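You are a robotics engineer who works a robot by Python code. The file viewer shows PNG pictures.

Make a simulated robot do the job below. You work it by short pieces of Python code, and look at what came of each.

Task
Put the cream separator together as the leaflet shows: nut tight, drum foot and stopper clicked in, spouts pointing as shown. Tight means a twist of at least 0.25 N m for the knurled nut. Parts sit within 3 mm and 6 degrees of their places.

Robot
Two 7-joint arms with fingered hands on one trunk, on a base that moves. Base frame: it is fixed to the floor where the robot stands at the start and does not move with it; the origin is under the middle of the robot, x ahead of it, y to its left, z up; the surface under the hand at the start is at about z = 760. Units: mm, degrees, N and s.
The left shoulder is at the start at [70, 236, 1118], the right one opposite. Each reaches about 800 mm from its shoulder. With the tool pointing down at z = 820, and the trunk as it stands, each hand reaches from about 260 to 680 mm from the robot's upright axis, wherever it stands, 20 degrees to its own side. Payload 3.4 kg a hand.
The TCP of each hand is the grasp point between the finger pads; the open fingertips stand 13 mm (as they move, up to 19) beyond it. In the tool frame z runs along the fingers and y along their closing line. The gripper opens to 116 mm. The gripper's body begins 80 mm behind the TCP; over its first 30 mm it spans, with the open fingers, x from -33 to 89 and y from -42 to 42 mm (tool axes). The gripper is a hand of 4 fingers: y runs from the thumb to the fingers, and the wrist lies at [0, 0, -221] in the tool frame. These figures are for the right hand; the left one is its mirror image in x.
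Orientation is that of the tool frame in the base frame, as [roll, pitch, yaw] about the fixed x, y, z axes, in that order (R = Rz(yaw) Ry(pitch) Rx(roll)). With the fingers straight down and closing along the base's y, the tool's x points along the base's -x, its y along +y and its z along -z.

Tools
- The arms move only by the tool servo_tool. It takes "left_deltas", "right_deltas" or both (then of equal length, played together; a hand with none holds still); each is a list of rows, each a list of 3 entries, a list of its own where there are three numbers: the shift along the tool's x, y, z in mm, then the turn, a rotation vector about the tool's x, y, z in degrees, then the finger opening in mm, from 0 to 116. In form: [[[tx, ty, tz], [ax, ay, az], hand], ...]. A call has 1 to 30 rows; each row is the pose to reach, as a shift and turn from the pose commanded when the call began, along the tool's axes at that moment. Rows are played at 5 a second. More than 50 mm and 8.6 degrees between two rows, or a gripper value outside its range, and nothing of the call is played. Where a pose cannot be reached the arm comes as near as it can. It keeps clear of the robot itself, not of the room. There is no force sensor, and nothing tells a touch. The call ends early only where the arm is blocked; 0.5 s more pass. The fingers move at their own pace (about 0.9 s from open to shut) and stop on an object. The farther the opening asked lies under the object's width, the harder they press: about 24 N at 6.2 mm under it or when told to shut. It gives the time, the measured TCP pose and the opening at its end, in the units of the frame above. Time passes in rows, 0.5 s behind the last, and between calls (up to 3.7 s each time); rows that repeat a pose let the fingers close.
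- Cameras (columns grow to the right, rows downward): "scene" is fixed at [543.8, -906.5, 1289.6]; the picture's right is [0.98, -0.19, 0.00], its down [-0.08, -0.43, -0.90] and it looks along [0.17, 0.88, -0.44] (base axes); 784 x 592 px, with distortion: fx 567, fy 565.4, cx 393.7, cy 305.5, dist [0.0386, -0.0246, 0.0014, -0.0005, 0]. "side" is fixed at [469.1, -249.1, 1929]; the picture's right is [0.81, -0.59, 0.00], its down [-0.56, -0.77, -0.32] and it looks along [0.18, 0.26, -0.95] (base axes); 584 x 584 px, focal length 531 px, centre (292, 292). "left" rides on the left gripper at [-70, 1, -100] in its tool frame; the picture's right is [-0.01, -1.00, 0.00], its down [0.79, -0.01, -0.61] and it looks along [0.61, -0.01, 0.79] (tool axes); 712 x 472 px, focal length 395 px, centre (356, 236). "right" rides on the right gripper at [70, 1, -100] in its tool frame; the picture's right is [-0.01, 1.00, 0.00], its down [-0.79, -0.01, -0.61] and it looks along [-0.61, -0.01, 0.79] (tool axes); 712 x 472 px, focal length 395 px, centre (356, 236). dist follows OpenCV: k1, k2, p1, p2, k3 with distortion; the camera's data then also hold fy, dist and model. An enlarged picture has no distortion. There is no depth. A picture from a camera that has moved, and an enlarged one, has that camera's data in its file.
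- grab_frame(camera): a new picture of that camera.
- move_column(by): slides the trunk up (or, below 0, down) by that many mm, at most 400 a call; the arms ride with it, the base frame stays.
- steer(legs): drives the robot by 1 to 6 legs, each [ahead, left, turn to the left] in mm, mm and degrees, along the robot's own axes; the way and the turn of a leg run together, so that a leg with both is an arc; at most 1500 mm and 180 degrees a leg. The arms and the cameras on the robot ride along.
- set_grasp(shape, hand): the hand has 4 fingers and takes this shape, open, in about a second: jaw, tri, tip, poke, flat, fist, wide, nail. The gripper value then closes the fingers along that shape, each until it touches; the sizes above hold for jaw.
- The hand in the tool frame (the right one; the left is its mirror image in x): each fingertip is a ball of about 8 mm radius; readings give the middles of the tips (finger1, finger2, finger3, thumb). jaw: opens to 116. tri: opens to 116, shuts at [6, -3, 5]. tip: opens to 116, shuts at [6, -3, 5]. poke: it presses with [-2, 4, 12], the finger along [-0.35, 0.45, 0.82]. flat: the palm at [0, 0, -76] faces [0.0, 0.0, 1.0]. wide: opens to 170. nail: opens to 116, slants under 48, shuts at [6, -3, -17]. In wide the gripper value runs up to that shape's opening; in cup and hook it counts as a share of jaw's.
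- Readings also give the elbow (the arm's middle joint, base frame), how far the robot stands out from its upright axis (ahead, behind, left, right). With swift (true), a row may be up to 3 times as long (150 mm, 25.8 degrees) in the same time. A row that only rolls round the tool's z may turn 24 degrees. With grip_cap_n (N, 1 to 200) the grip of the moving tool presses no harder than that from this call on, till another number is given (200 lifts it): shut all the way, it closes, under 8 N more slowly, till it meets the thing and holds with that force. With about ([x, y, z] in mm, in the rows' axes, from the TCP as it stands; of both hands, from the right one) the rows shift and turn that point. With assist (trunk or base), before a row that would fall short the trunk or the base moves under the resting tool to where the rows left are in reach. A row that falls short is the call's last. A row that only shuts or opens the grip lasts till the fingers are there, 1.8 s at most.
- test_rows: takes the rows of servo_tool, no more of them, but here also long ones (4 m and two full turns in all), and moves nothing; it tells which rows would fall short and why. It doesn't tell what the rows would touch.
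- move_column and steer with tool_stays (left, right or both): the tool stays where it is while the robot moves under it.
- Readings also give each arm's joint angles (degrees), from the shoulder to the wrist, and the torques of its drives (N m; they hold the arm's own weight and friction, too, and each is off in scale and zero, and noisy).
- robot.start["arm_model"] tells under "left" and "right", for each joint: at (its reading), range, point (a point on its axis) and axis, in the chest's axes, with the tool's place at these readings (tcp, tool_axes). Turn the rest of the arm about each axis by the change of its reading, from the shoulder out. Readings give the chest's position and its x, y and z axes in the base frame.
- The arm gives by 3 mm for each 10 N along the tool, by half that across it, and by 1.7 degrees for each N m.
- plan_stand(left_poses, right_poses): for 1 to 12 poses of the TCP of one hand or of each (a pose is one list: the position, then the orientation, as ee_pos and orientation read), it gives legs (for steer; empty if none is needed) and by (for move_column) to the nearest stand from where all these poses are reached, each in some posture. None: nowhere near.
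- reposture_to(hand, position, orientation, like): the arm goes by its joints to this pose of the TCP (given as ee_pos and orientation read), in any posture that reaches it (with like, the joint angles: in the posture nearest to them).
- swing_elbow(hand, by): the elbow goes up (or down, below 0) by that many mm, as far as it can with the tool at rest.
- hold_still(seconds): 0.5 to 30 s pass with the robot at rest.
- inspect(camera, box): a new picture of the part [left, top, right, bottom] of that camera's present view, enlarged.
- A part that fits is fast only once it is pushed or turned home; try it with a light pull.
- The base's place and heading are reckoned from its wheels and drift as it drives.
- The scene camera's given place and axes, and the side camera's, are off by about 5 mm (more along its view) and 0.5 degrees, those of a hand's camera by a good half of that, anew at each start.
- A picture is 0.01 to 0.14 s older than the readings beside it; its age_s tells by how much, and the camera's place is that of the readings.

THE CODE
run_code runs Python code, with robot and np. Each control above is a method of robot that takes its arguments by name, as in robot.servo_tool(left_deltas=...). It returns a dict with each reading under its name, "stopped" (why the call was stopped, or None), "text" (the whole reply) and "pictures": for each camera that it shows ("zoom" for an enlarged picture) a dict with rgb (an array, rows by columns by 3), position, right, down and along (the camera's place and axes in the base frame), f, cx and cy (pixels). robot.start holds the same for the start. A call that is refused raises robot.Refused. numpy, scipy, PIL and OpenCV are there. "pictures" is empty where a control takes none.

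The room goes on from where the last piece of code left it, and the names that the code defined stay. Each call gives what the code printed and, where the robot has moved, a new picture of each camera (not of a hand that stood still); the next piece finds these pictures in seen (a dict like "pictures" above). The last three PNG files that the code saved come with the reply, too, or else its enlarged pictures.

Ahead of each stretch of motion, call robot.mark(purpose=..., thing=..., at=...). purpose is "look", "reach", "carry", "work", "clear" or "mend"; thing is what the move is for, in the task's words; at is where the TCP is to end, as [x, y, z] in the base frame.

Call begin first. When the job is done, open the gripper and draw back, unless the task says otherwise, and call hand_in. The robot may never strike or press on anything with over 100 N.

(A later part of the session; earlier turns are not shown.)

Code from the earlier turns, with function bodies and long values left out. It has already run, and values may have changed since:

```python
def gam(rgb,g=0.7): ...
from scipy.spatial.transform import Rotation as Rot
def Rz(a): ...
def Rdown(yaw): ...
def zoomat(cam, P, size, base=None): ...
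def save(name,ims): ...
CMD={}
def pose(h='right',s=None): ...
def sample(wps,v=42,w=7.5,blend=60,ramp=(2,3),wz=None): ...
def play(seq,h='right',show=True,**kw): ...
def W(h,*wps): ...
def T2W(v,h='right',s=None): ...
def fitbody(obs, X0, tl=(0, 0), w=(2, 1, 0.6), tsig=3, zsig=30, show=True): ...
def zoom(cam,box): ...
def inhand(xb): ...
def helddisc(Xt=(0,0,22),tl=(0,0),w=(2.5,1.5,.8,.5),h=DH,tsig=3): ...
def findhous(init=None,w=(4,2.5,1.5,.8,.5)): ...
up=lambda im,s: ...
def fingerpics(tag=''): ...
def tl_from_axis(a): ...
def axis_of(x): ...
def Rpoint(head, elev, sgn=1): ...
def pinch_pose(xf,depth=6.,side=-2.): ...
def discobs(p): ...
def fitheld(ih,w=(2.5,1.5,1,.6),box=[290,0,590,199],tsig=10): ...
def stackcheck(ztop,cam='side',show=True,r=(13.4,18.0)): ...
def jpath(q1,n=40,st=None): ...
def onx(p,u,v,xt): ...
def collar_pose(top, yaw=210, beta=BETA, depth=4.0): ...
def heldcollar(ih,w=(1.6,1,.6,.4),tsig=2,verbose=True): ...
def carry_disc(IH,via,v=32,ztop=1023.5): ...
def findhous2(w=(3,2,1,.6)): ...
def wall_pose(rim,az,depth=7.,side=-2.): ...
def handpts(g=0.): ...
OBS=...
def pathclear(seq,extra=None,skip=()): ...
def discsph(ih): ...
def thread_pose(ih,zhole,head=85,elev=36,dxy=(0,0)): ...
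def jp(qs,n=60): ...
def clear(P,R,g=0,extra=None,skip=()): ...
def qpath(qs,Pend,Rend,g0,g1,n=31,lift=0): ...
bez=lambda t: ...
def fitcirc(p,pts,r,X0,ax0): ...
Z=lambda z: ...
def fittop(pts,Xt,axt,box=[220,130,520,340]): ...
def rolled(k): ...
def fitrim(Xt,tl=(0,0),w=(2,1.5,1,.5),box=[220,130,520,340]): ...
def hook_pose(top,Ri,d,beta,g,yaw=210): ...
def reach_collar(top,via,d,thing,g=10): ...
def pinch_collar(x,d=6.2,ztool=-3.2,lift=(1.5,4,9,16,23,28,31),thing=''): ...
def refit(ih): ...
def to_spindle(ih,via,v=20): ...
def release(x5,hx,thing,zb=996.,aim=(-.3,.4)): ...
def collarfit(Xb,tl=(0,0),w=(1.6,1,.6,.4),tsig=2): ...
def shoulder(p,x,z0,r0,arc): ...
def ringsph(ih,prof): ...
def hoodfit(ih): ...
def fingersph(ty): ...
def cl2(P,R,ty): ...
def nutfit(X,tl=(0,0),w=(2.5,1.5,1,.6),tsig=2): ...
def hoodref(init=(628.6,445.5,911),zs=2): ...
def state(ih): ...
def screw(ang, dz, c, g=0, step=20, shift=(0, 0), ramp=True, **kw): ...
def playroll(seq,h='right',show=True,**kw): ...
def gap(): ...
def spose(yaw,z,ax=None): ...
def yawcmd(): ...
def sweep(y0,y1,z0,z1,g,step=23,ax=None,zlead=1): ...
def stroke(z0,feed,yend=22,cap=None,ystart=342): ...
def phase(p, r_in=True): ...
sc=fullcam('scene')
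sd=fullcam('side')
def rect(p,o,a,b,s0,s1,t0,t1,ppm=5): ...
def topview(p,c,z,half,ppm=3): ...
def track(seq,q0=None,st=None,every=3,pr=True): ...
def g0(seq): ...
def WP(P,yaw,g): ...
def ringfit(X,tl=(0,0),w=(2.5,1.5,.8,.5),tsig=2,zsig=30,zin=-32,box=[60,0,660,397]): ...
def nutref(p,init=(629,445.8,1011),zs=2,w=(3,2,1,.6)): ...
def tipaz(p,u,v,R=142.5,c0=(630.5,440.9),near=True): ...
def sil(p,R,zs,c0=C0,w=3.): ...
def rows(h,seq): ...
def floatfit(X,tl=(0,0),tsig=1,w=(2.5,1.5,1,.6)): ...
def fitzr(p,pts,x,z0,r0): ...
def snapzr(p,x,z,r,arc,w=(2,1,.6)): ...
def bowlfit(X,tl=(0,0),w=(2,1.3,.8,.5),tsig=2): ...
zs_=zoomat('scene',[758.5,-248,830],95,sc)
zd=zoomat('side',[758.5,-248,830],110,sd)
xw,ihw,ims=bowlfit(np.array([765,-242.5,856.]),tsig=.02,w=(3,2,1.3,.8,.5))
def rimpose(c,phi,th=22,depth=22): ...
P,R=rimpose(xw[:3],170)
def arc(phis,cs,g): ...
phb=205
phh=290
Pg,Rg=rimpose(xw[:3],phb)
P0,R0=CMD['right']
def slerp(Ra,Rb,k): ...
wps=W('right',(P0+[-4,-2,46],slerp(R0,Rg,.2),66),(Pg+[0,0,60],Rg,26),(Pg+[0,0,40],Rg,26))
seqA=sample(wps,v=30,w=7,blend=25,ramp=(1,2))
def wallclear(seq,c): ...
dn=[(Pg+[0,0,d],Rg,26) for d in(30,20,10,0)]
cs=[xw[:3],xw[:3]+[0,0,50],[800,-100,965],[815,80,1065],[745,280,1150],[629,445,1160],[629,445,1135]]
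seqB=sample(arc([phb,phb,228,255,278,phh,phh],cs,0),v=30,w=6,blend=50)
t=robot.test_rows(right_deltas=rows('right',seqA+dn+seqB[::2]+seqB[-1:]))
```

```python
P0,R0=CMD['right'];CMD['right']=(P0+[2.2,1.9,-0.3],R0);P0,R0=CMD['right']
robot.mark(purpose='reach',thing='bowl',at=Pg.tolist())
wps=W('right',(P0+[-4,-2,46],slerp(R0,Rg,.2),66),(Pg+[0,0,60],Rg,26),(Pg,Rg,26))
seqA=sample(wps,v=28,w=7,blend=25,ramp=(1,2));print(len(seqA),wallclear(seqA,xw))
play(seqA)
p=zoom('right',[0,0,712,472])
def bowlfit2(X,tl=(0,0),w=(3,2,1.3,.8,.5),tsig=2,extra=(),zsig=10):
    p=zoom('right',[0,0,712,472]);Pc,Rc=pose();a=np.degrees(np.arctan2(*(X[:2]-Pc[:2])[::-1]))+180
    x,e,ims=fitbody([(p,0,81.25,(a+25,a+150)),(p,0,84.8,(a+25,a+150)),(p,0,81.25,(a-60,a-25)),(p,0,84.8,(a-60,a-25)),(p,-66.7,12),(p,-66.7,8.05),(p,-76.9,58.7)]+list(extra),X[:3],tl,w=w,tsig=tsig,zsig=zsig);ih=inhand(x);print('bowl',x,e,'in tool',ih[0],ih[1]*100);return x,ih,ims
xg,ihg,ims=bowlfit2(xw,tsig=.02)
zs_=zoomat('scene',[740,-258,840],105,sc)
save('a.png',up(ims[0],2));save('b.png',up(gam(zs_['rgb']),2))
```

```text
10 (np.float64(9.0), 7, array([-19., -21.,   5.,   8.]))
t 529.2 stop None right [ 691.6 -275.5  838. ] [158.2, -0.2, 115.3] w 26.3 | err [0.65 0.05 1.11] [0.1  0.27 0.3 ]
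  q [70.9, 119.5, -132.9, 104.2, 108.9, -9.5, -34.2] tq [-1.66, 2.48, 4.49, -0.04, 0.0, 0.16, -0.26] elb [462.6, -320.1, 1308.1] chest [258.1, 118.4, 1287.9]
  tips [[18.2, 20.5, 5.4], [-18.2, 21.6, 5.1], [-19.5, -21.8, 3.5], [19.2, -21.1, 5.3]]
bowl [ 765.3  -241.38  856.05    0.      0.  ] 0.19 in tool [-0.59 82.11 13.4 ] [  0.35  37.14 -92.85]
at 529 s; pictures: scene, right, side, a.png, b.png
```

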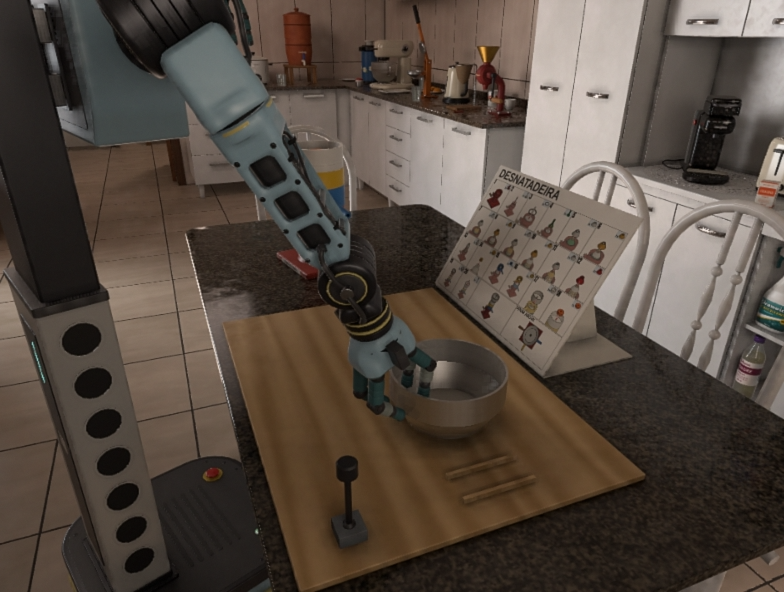

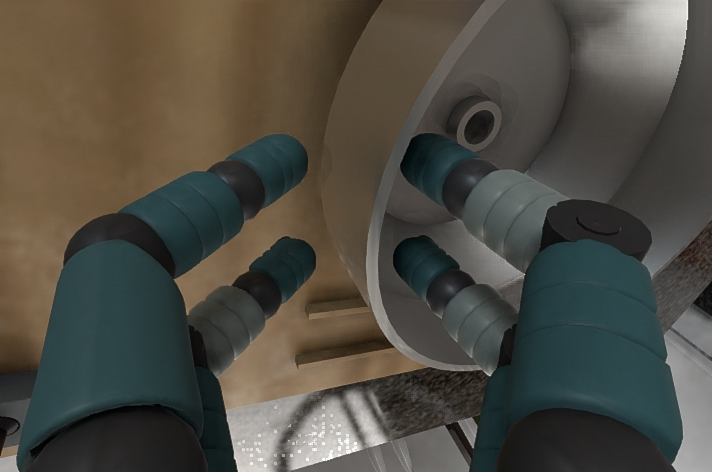

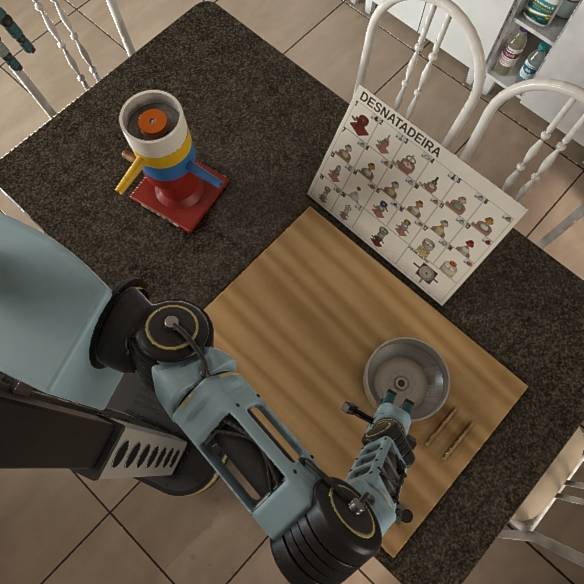

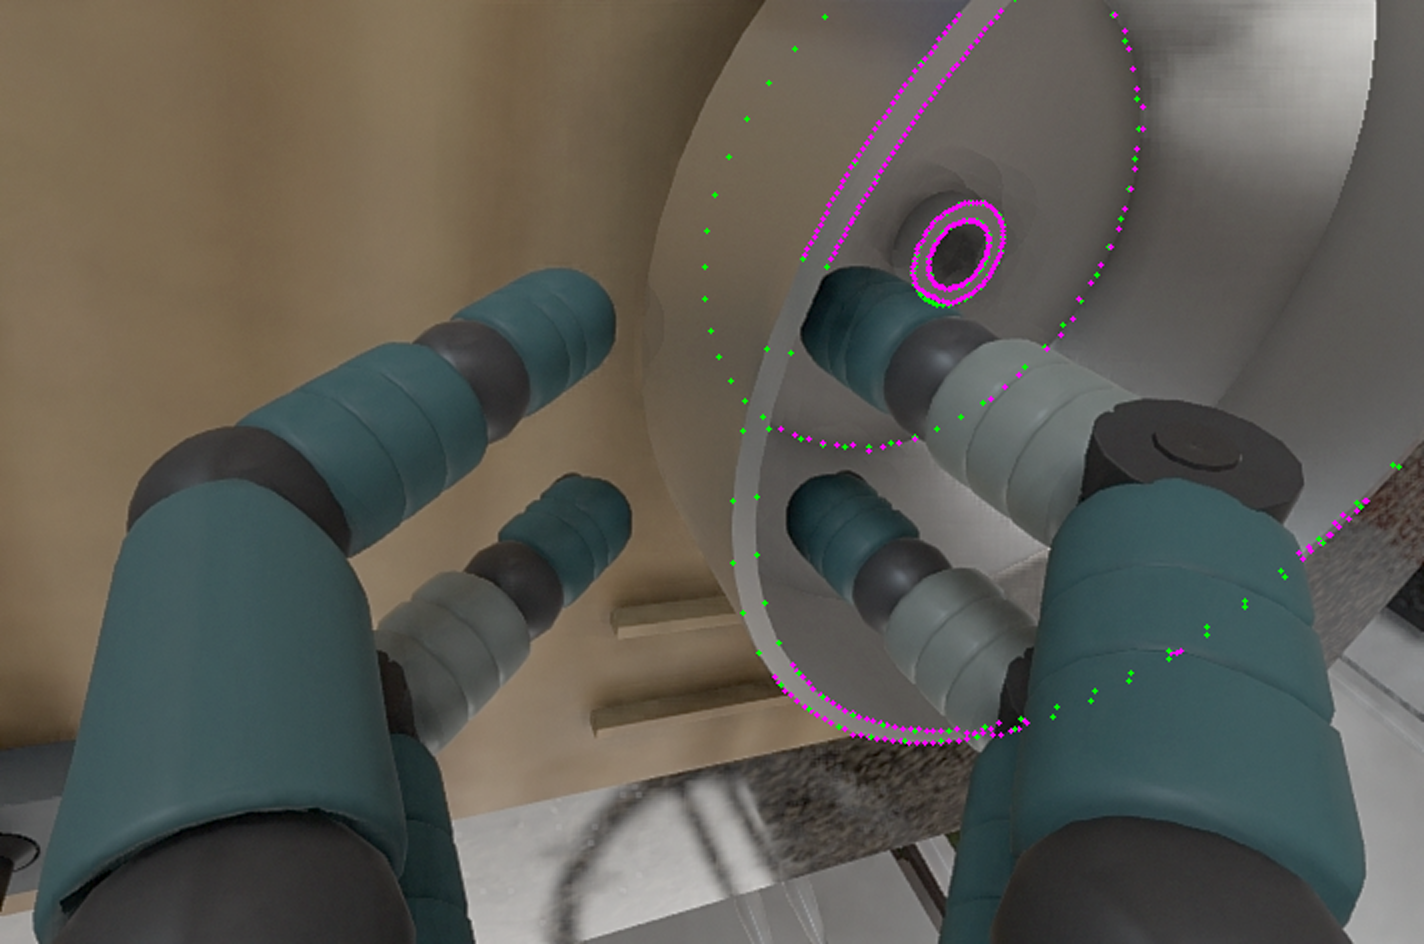

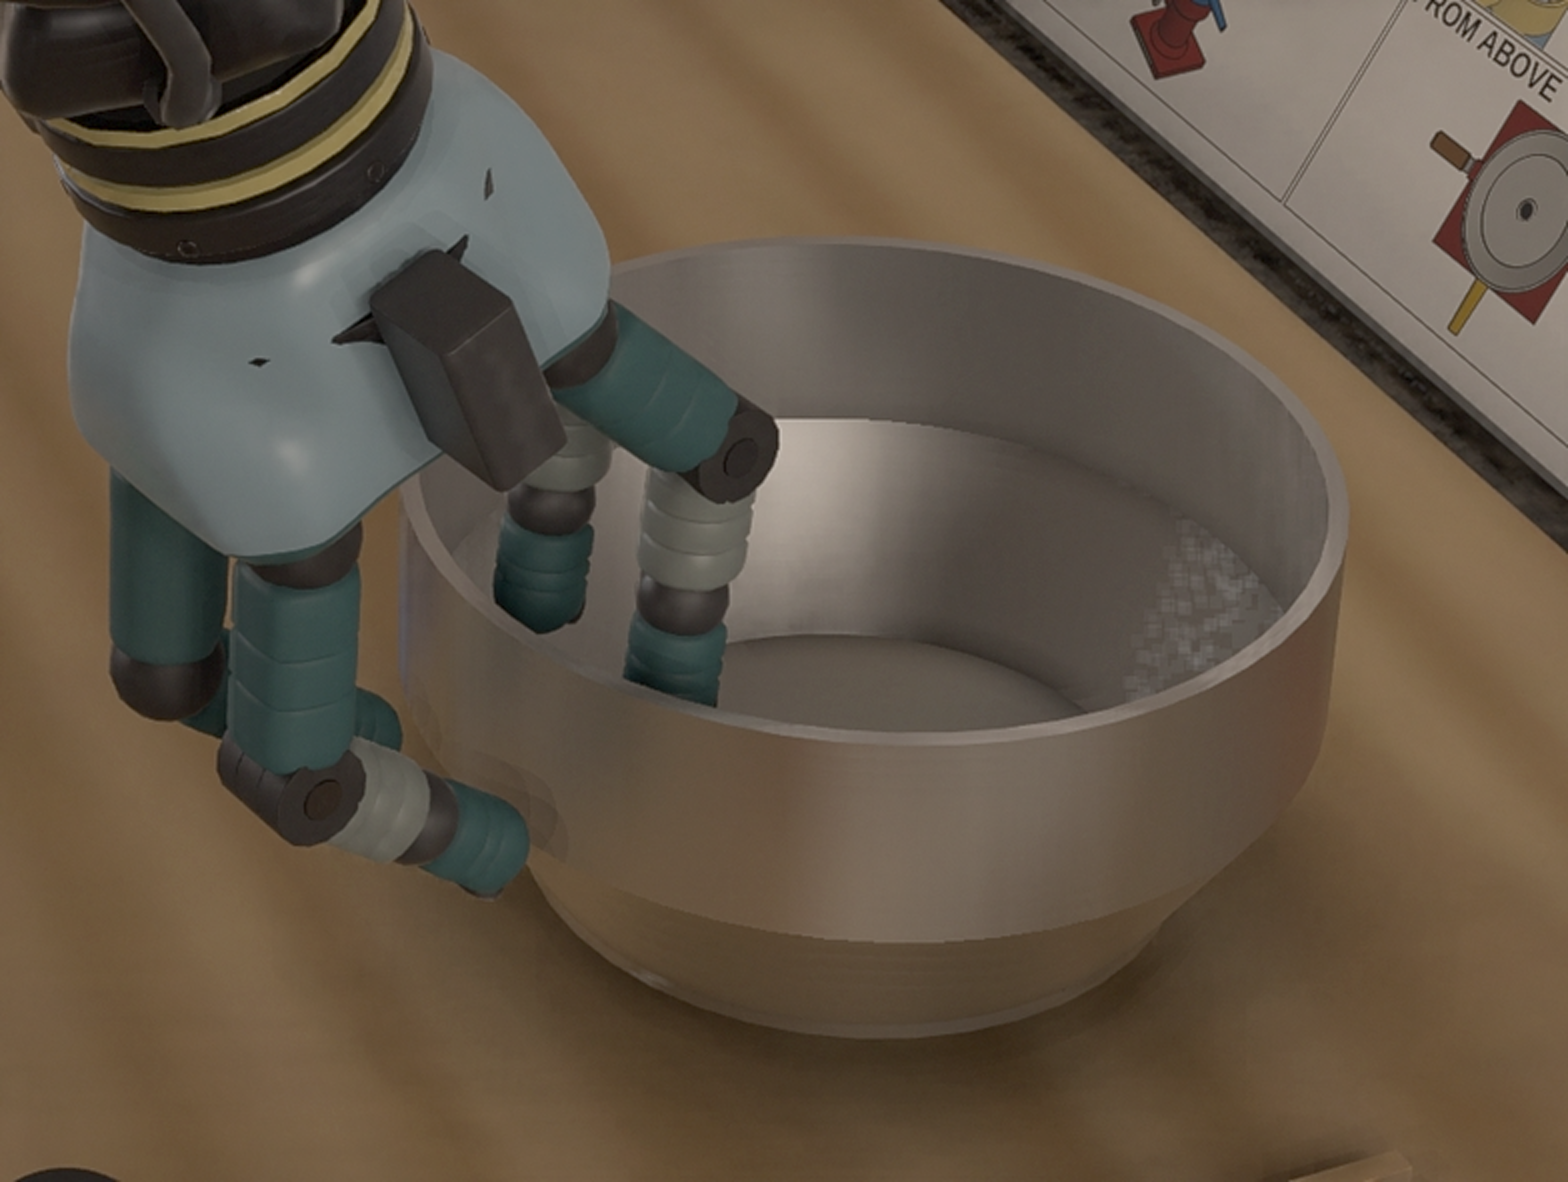

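```python
P0,R0=CMD['right']
Pq,_=rimpose(xg[:3],phb);d=Pq-pose()[0];print(d)
play([(P0+d*.7,R0,0)]*4,grip_cap_n=18)
xg,ihg,ims=bowlfit2(xg,tsig=2)
zs_=zoomat('scene',[740,-258,840],105,sc)
save('a.png',[ims[0],gam(zs_['rgb'])])
```

```text
[-0.95 -0.69 -0.05]
t 531.2 stop None right [ 690.6 -275.6  837.3] [158.4, -0.1, 115.5] w 0.7 | err [0.31 0.43 0.44] [-0.08  0.4   0.5 ]
  q [71.0, 119.4, -133.1, 104.1, 108.9, -9.5, -34.3] tq [-2.42, 3.35, 4.92, -0.68, 0.01, 0.29, -0.18] elb [465.5, -322.4, 1308.4] chest [258.3, 118.4, 1287.9]
  tips [[19.0, 7.5, 5.2], [-19.1, 7.1, 5.2], [-19.4, -7.4, 2.6], [18.9, -6.9, 4.3]]
bowl [ 765.01 -241.02  856.16   -0.08    0.02] 0.18 in tool [-0.79 83.23 12.67] [  0.3   36.9  -92.94]
at 531 s; pictures: scene, right, side, a.png
```

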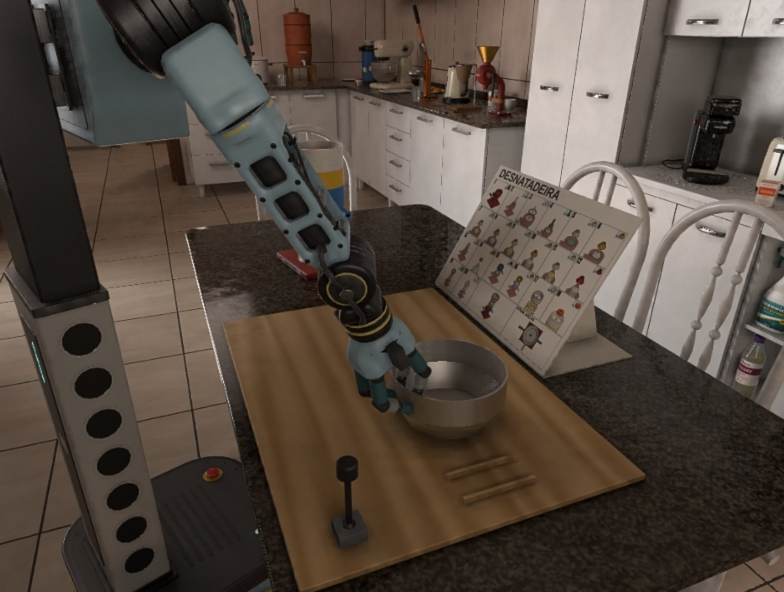

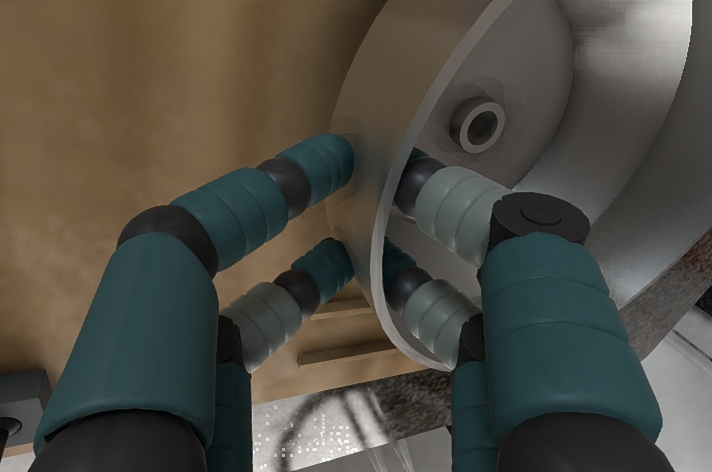

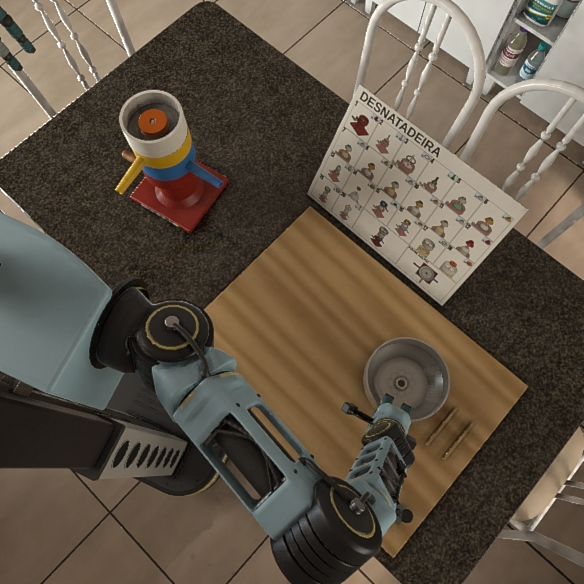

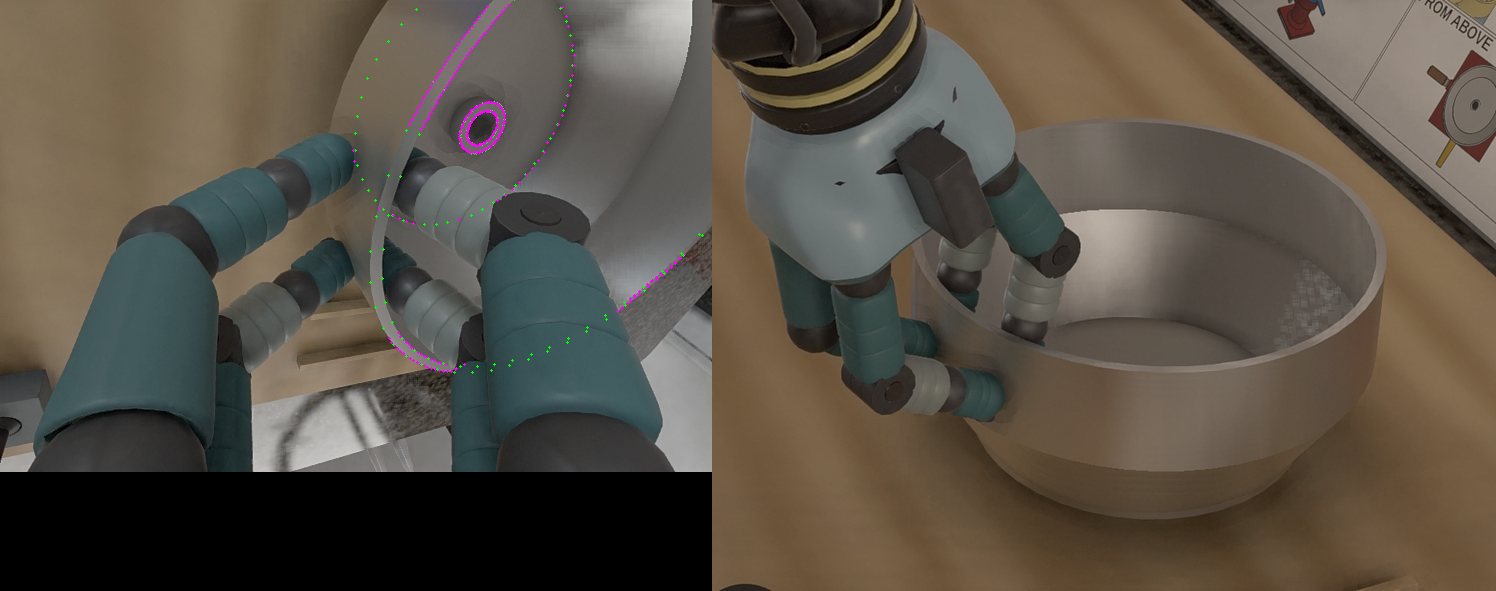

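```python
robot.mark(purpose='carry',thing='bowl',at=[657,368,1110])
P0,R0=CMD['right'];ih0=ihg
play([(P0+[0,0,d],R0,0) for d in(1.5,4,8,13,19,25)])
def search(ih,tls):
    best=None
    for dth in tls:
        Rr=Rot.from_euler('x',-dth,degrees=True).as_matrix();piv=np.array([0,0,4.]);c=piv+Rr@(ih[0]-piv);a=Rr@ih[1]
        import io,contextlib
        with contextlib.redirect_stdout(io.StringIO()) as f:
            try: x,ih_,ims=bowlfit2(T2W(c),tl_from_axis(pose()[1]@a),w=(2,1.3,.8,.5))
            except Exception as e: continue
        e=float(f.getvalue().split(']')[1].split()[0])
        if best is None or e<best[0]: best=(e,dth,x,ih_,ims)
    print('best',best[:3],'in tool',best[3][0],best[3][1]*100,'angle',np.degrees(np.arctan2(best[3][1][1],-best[3][1][2])));return best[2:]
xg,ihg,ims=search(ih0,(0,1.5,3,4.5,6,8,-1.5,-3))
zs_=zoomat('scene',[740,-258,850],105,sc)
save('a.png',[ims[0],gam(zs_['rgb'])])
```

```text
t 533.1 stop None right [ 690.5 -277.5  862.9] [158.6, -0.2, 115.3] w 0.8 | err [ 0.21 -1.47  1.04] [-0.07  0.63  0.3 ]
  q [65.9, 123.2, -126.1, 108.1, 107.1, -12.3, -32.1] tq [-0.63, 5.36, 6.17, -0.25, 0.24, 0.88, -0.3] elb [451.0, -322.6, 1327.0] chest [259.1, 117.6, 1287.7]
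  tips [[19.0, 7.5, 5.2], [-19.1, 7.1, 5.2], [-19.4, -7.4, 2.6], [19.4, -7.4, 3.6]]
best (0.75, -1.5, array([ 766.56, -240.75,  878.72,   -1.49,    2.36])) in tool [ 0.78 84.42 16.1 ] [  0.93  40.95 -91.23] angle 24.171742325596288
at 533 s; pictures: scene, right, side, a.png
```

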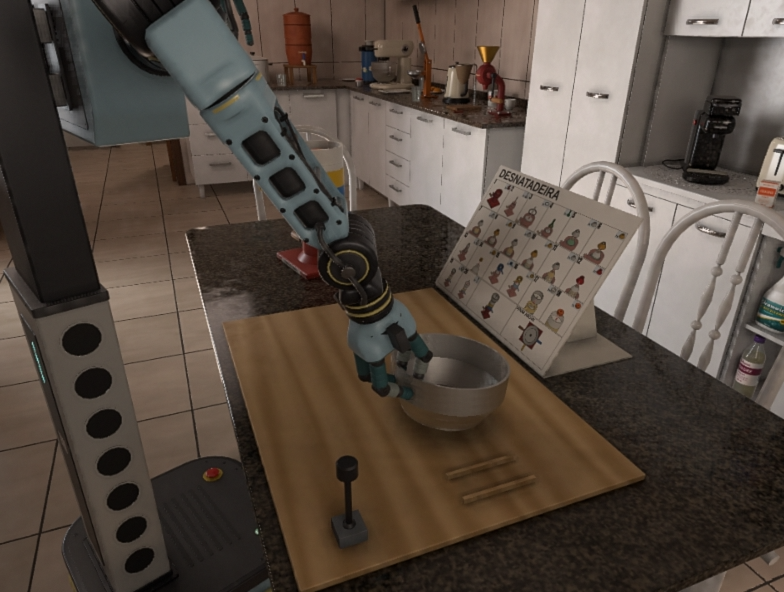

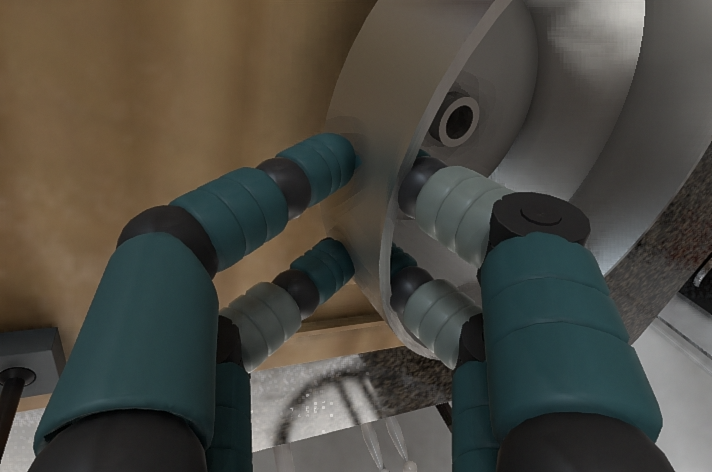

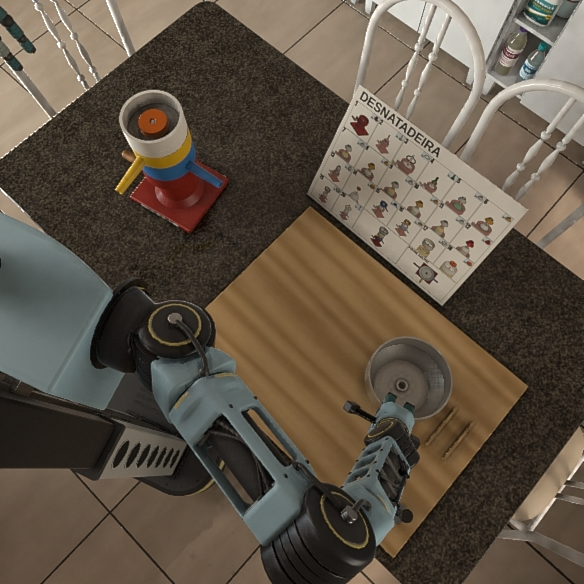

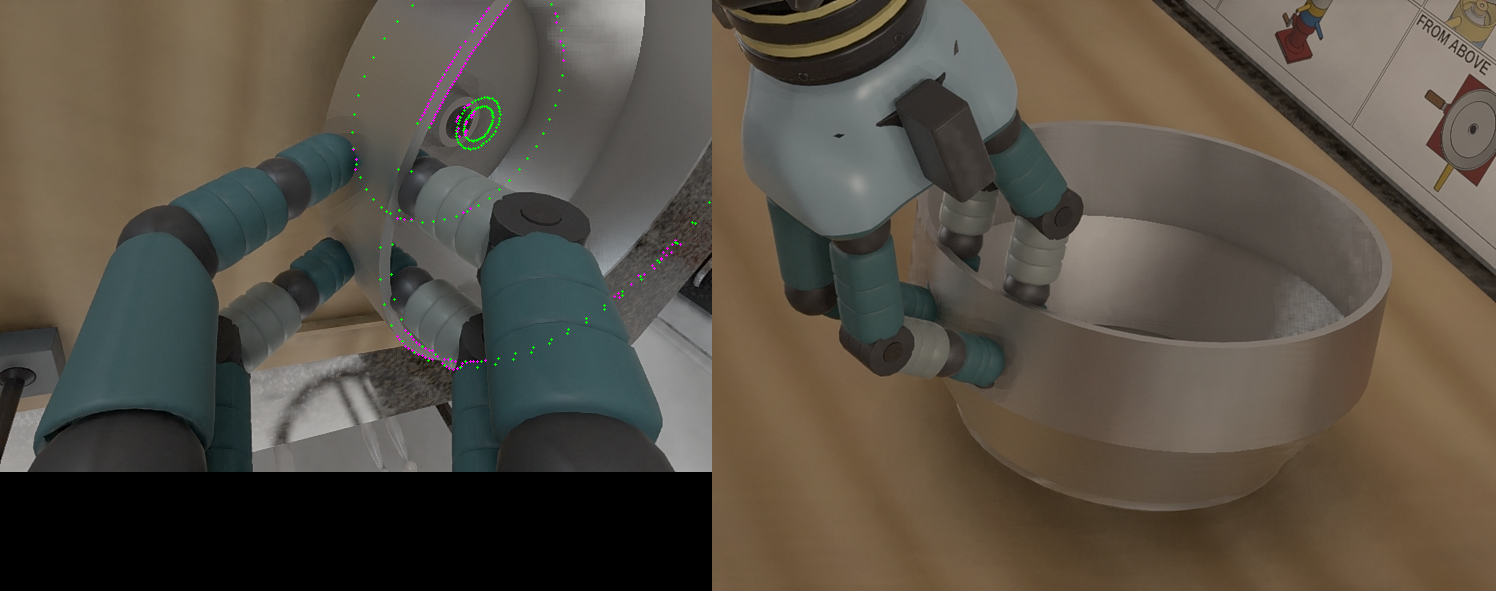

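```python
xg,ihg,ims=search(ih0,(-6,-7.5,-9,-10.5,-12))
a=axis_of(xg);tilt=np.degrees(np.arccos(a[2]));print('tilt',tilt,'lowest point',xg[2]-85*a[2]-55*np.sin(np.radians(tilt)))
save('a.png',up(ims[0],2))
```

```text
best (0.18, -7.5, array([ 767.08, -242.55,  871.31,   -2.7 ,    6.7 ])) in tool [-1.1  81.44 22.88] [ -0.38  47.89 -87.79] angle 28.61307769473257
tilt 7.225238084116235 lowest point 780.062860727612
at 533 s; pictures: a.png
```

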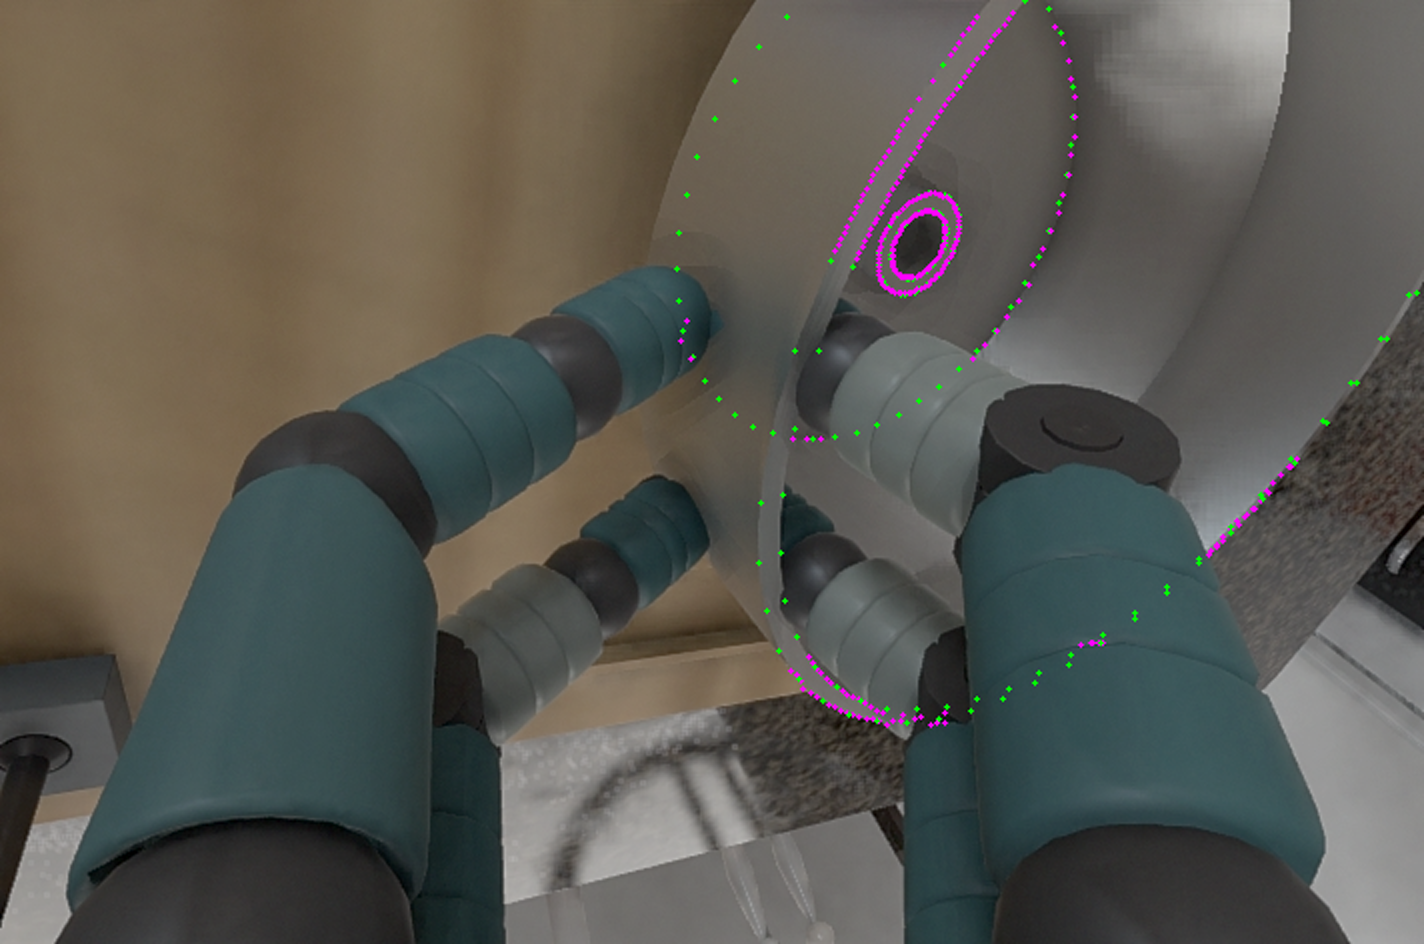

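```python
def bpose(ih,c,dphi,Rbase):
    a=Rbase@ih[1];v=np.cross(a,[0,0,1.]);v=v/np.linalg.norm(v)*np.arccos(a[2]);R=Rz(dphi)@Rot.from_rotvec(v).as_matrix()@Rbase
    return np.array(c,float)-R@ih[0],R
OBS.pop('bowl',None)
P0,R0=CMD['right'];HB=np.array([629.0,445.8])
cs=[xg[:3]+[0,5,50],[800,-100,985],[815,80,1085],[745,270,1170],[*HB,1172]]
wps=[(P0,R0,0)]+[(*bpose(ihg,c,ph-phb,R0),0) for c,ph in zip(cs,[phb+2,228,255,278,phh])]
seq=sample(wps,v=33,w=6,blend=60,ramp=(3,3))
Pe,Re=bpose(ihg,[*HB,1150],phh-phb,R0);Pl=seq[-1][0]
seq2=[(Pl+(Pe-Pl)*k,Re,0) for k in(.25,.7,1)]
ex=ringsph(ihg,[(0,85),(-38,85),(-77,62),(-85,55)])
print(len(seq+seq2),pathclear(seq,ex));q=track(seq+seq2)
t=robot.test_rows(right_deltas=rows('right',(seq+seq2)[:30]));print(t['text'][:100])
```

```text
30 {'table': (17.6, 0), 'hous': (31.9, 21)}
0 [ 691. -276.  870.] [  68.  126. -127.  109.  108.  -13.  -35.] 0.0 [ 439. -321. 1324.]
3 [ 710. -237.  923.] [  71.  134. -119.  117.  109.  -21.  -43.] 0.0 [ 406. -319. 1331.]
6 [ 744. -157.  969.] [  67.  128. -104.  123.  105.  -30.  -38.] 0.0 [ 437. -319. 1338.]
9 [ 769.  -77. 1018.] [ 68. 120. -91. 126. 104. -43. -35.] 0.0 [ 479. -318. 1328.]
12 [ 786.    6. 1067.] [ 72. 106. -80. 123. 105. -56. -32.] 0.0 [ 540. -303. 1307.]
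15 [ 774.   93. 1108.] [ 77.  90. -74. 122. 103. -66. -26.] 0.0 [ 602. -269. 1289.]
18 [ 753.  181. 1144.] [ 82.  71. -72. 116. 103. -74. -22.] 0.0 [ 664. -205. 1281.]
21 [ 711.  269. 1152.] [ 85.  54. -74. 112.  99. -75. -15.] 0.0 [ 700. -130. 1280.]
24 [ 668.  347. 1153.] [ 87.  37. -76. 104.  96. -74. -11.] 0.0 [ 713.  -52. 1283.]
27 [ 656.  368. 1148.] [ 87.  33. -77. 102.  95. -73. -11.] 0.0 [ 712.  -30. 1282.]
29 [ 656.  368. 1131.] [ 85.  33. -78. 102.  93. -72. -11.] 0.0 [ 712.  -32. 1274.]
worst margin (np.float64(13.1), 2, 2) max err 0.0
every row is in reach
right fingertips at the last pose, as now bent (base frame): [[633.0, 369.0, 1
at 533 s; pictures: scene, side
```

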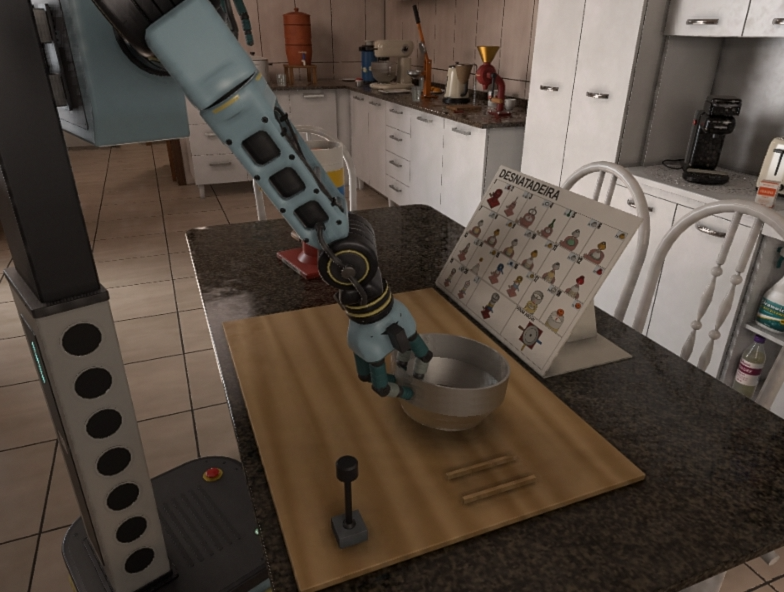

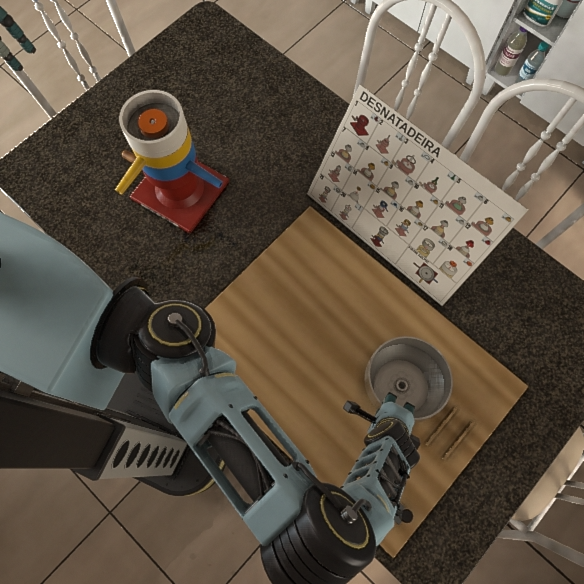

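```python
P1,R1=bpose(ihg,xg[:3]+[2,8,35],3,R0)
s=sample(W('right',(P1,R1)),v=12,w=2.5,ramp=(1,2))
play(s,grip_cap_n=24);ihA=ihg
xg,ihg,ims=bowlfit2(T2W(ihg[0]),tl_from_axis(pose()[1]@ihg[1]),w=(2.5,1.5,.8,.5))
def pinchdepth(ih): return -(np.array([0,0,4.])-ih[0])@ih[1], np.degrees(np.arctan2(ih[1][1],-ih[1][2]))
print(len(s),[np.round(pinchdepth(i),2) for i in(ih0,ihA,ihg)])
save('a.png',ims)
```

```text
t 534.6 stop None right [ 695.4 -273.   887.2] [151.6, 0.1, 118.2] w 0.9 | err [-0.39 -0.67 -0.19] [0.   0.24 0.21]
  q [78.0, 134.4, -128.2, 110.0, 111.8, -19.0, -48.2] tq [-1.83, 2.42, 7.63, 0.86, 0.42, 0.74, -0.28] elb [396.7, -322.5, 1307.4] chest [258.9, 117.7, 1287.7]
  tips [[19.0, 7.5, 5.2], [-19.1, 7.1, 5.2], [-19.4, -7.4, 2.6], [19.4, -7.4, 3.6]]
bowl [ 768.53 -235.19  906.58    0.29   -0.07] 0.21 in tool [-1.27 81.62 22.11] [ -0.57  47.26 -88.13]
5 [array([22.65, 21.65]), array([22.43, 28.61]), array([22.62, 28.2 ])]
at 535 s; pictures: scene, right, side, a.png
```

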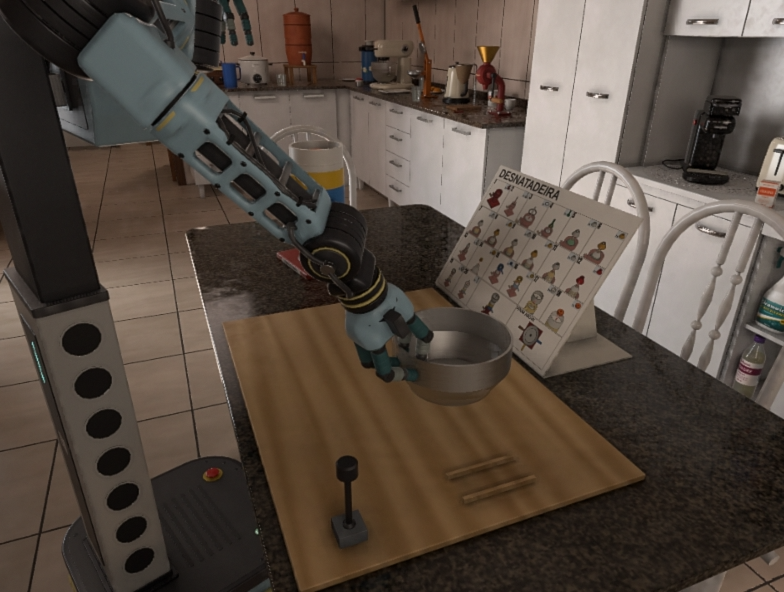

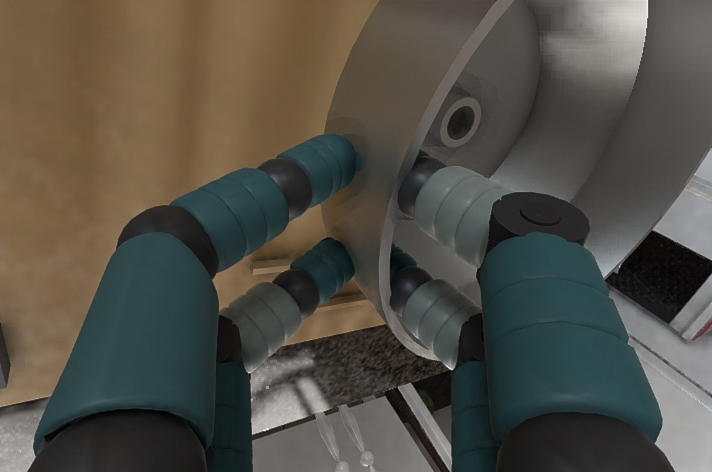

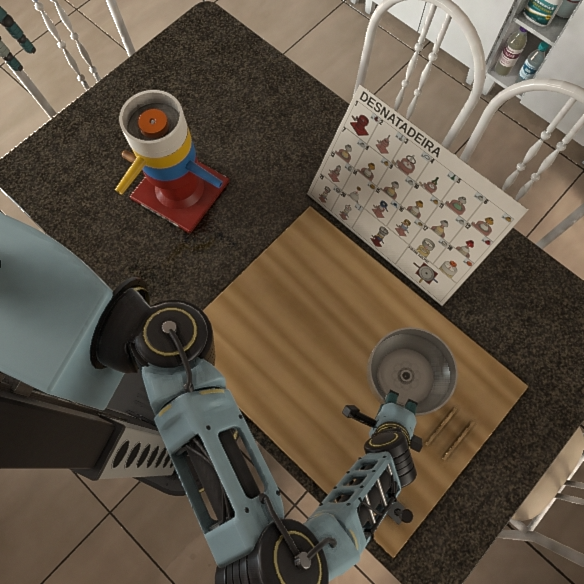

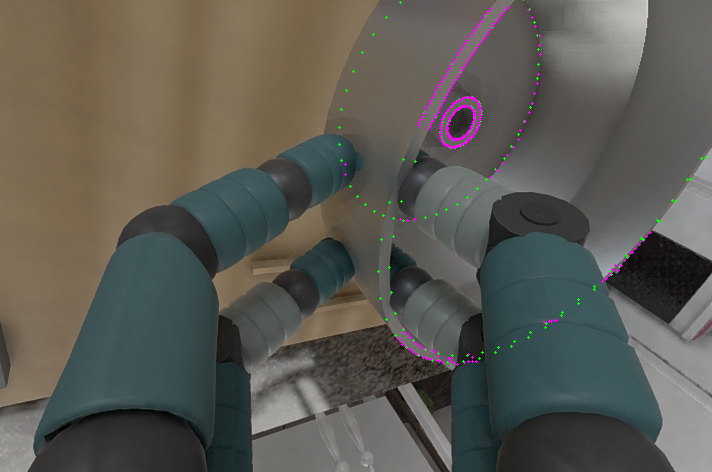

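```python
P0,R0=CMD['right'];ph0=phb+3
cs=[[803,-100,985],[815,80,1085],[745,270,1170],[*HB,1172]]
wps=[(P0,R0,0)]+[(*bpose(ihg,c,ph-ph0,R0),0) for c,ph in zip(cs,[228,255,278,phh])]
seq=sample(wps,v=32,w=6,blend=60,ramp=(3,3))
Pe,Re=bpose(ihg,[*HB,1148],phh-ph0,R0);Pl=seq[-1][0]
seq2=[(Pl+(Pe-Pl)*k,Re,0) for k in(.2,.55,.85,1)]
ex=ringsph(ihg,[(0,85),(-38,85),(-77,62),(-85,55)])
print(len(seq+seq2),pathclear(seq,ex));q=track(seq+seq2,pr=False)
t=robot.test_rows(right_deltas=rows('right',(seq+seq2)[:30]));print(t['text'][:100])
if 'every row' in t['text'] and len(seq+seq2)<=30:
    play(seq+seq2)
    xg,ihg,ims=bowlfit2(T2W(ihg[0]),tl_from_axis(pose()[1]@ihg[1]),w=(2.5,1.5,.8,.5));print(pinchdepth(ihg))
    zs_=zoomat('scene',[630,440,1075],40,sc);zd=zoomat('side',[625,430,1100],120,sd)
    save('a.png',ims);save('b.png',up(gam(zs_['rgb']),2));save('c.png',up(gam(zd['rgb']),2))
```

```text
31 {'hous': (31.9, 21)}
worst margin (np.float64(13.1), 2, 0) max err 0.0
every row is in reach
right fingertips at the last pose, as now bent (base frame): [[633.0, 369.0, 1
at 535 s; pictures: scene, side
```

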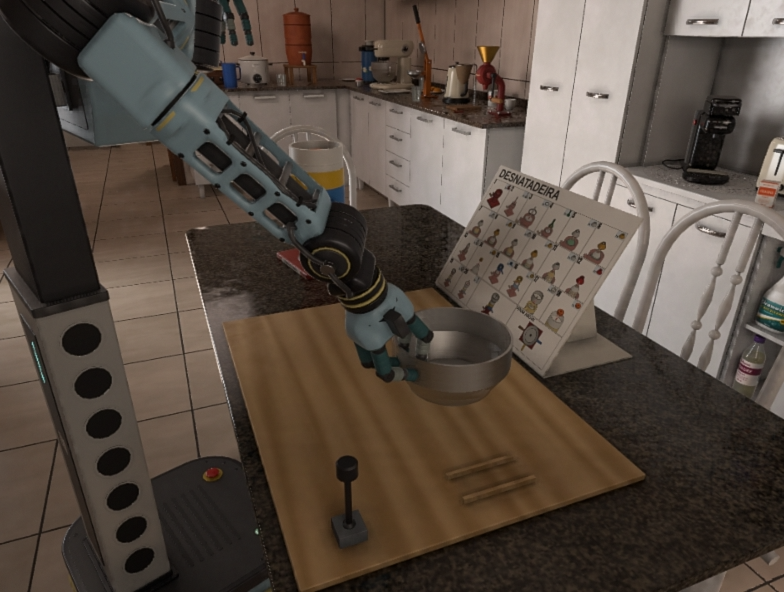

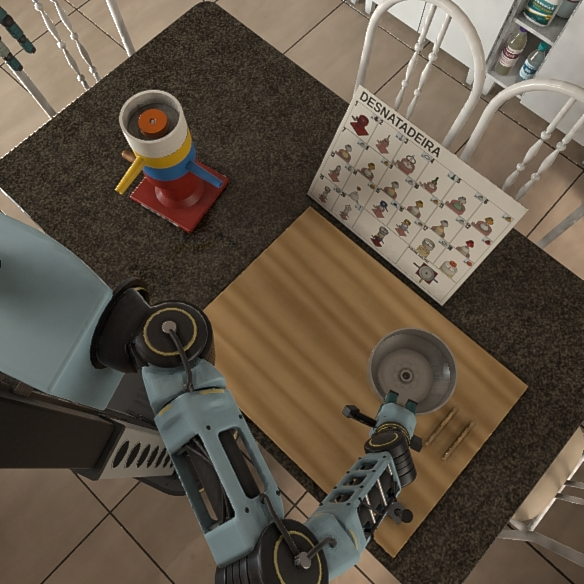

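```python
zd0=zoomat('side',[625,430,1040],100,sd);zs0=zoomat('scene',[630,440,1040],40,sc)
xch,e,imc=fitbody([(zd0,0,55.6),(zd0,0,61.7),(zs0,0,61.7),(zs0,-50,61.7,(235,350))],[630.3,439.2,1051.7],w=(2,1.5,1,.6),tsig=.02,zsig=10);print('chamber',xch,e)
xfl,e,imf=fitbody([(zd0,0,27.75),(zd0,0,6.9)],xch[:3]+[0,0,-12.4],w=(2,1.5,1,.6),tsig=.02,zsig=.05);print('float',xfl,e)
seq2=[(Pl+(Pe-Pl)*k,Re,0) for k in(.25,.7,1)]
play(seq+seq2)
xg,ihg,ims=bowlfit2(T2W(ihg[0]),tl_from_axis(pose()[1]@ihg[1]),w=(2.5,1.5,.8,.5));print(pinchdepth(ihg))
zs_=zoomat('scene',[630,440,1075],40,sc);zd=zoomat('side',[625,430,1100],120,sd)
save('a.png',ims+imc[:1]);save('b.png',up(gam(zs_['rgb']),2));save('c.png',up(gam(zd['rgb']),2))
```

```text
chamber [ 630.25  439.27 1051.6    -0.19   -0.  ] 0.2
float [ 629.34  437.74 1039.2     0.      0.  ] 0.29
t 542.2 stop None right [ 652.5  367.5 1129.4] [151.9, 0.3, -159.6] w 0.9 | err [-3.57 -0.49  0.5 ] [-0.11 -0.01  0.41]
  q [83.5, 32.7, -75.6, 103.4, 91.5, -73.9, -10.2] tq [14.93, -0.03, 10.61, 0.58, 0.34, 1.26, -0.32] elb [711.1, -30.1, 1263.1] chest [259.5, 120.8, 1286.5]
  tips [[19.0, 7.5, 5.2], [-18.7, 6.1, 5.5], [-19.4, -7.4, 2.6], [19.0, -6.0, 3.3]]
bowl [ 625.9   445.43 1147.9    -0.08    0.58] 0.19 in tool [-2.32 81.32 22.47] [ -1.52  46.9  -88.3 ]
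(np.float64(21.870212624589527), np.float64(27.97541405617943))
at 542 s; pictures: scene, right, side, a.png, b.png, c.png
```

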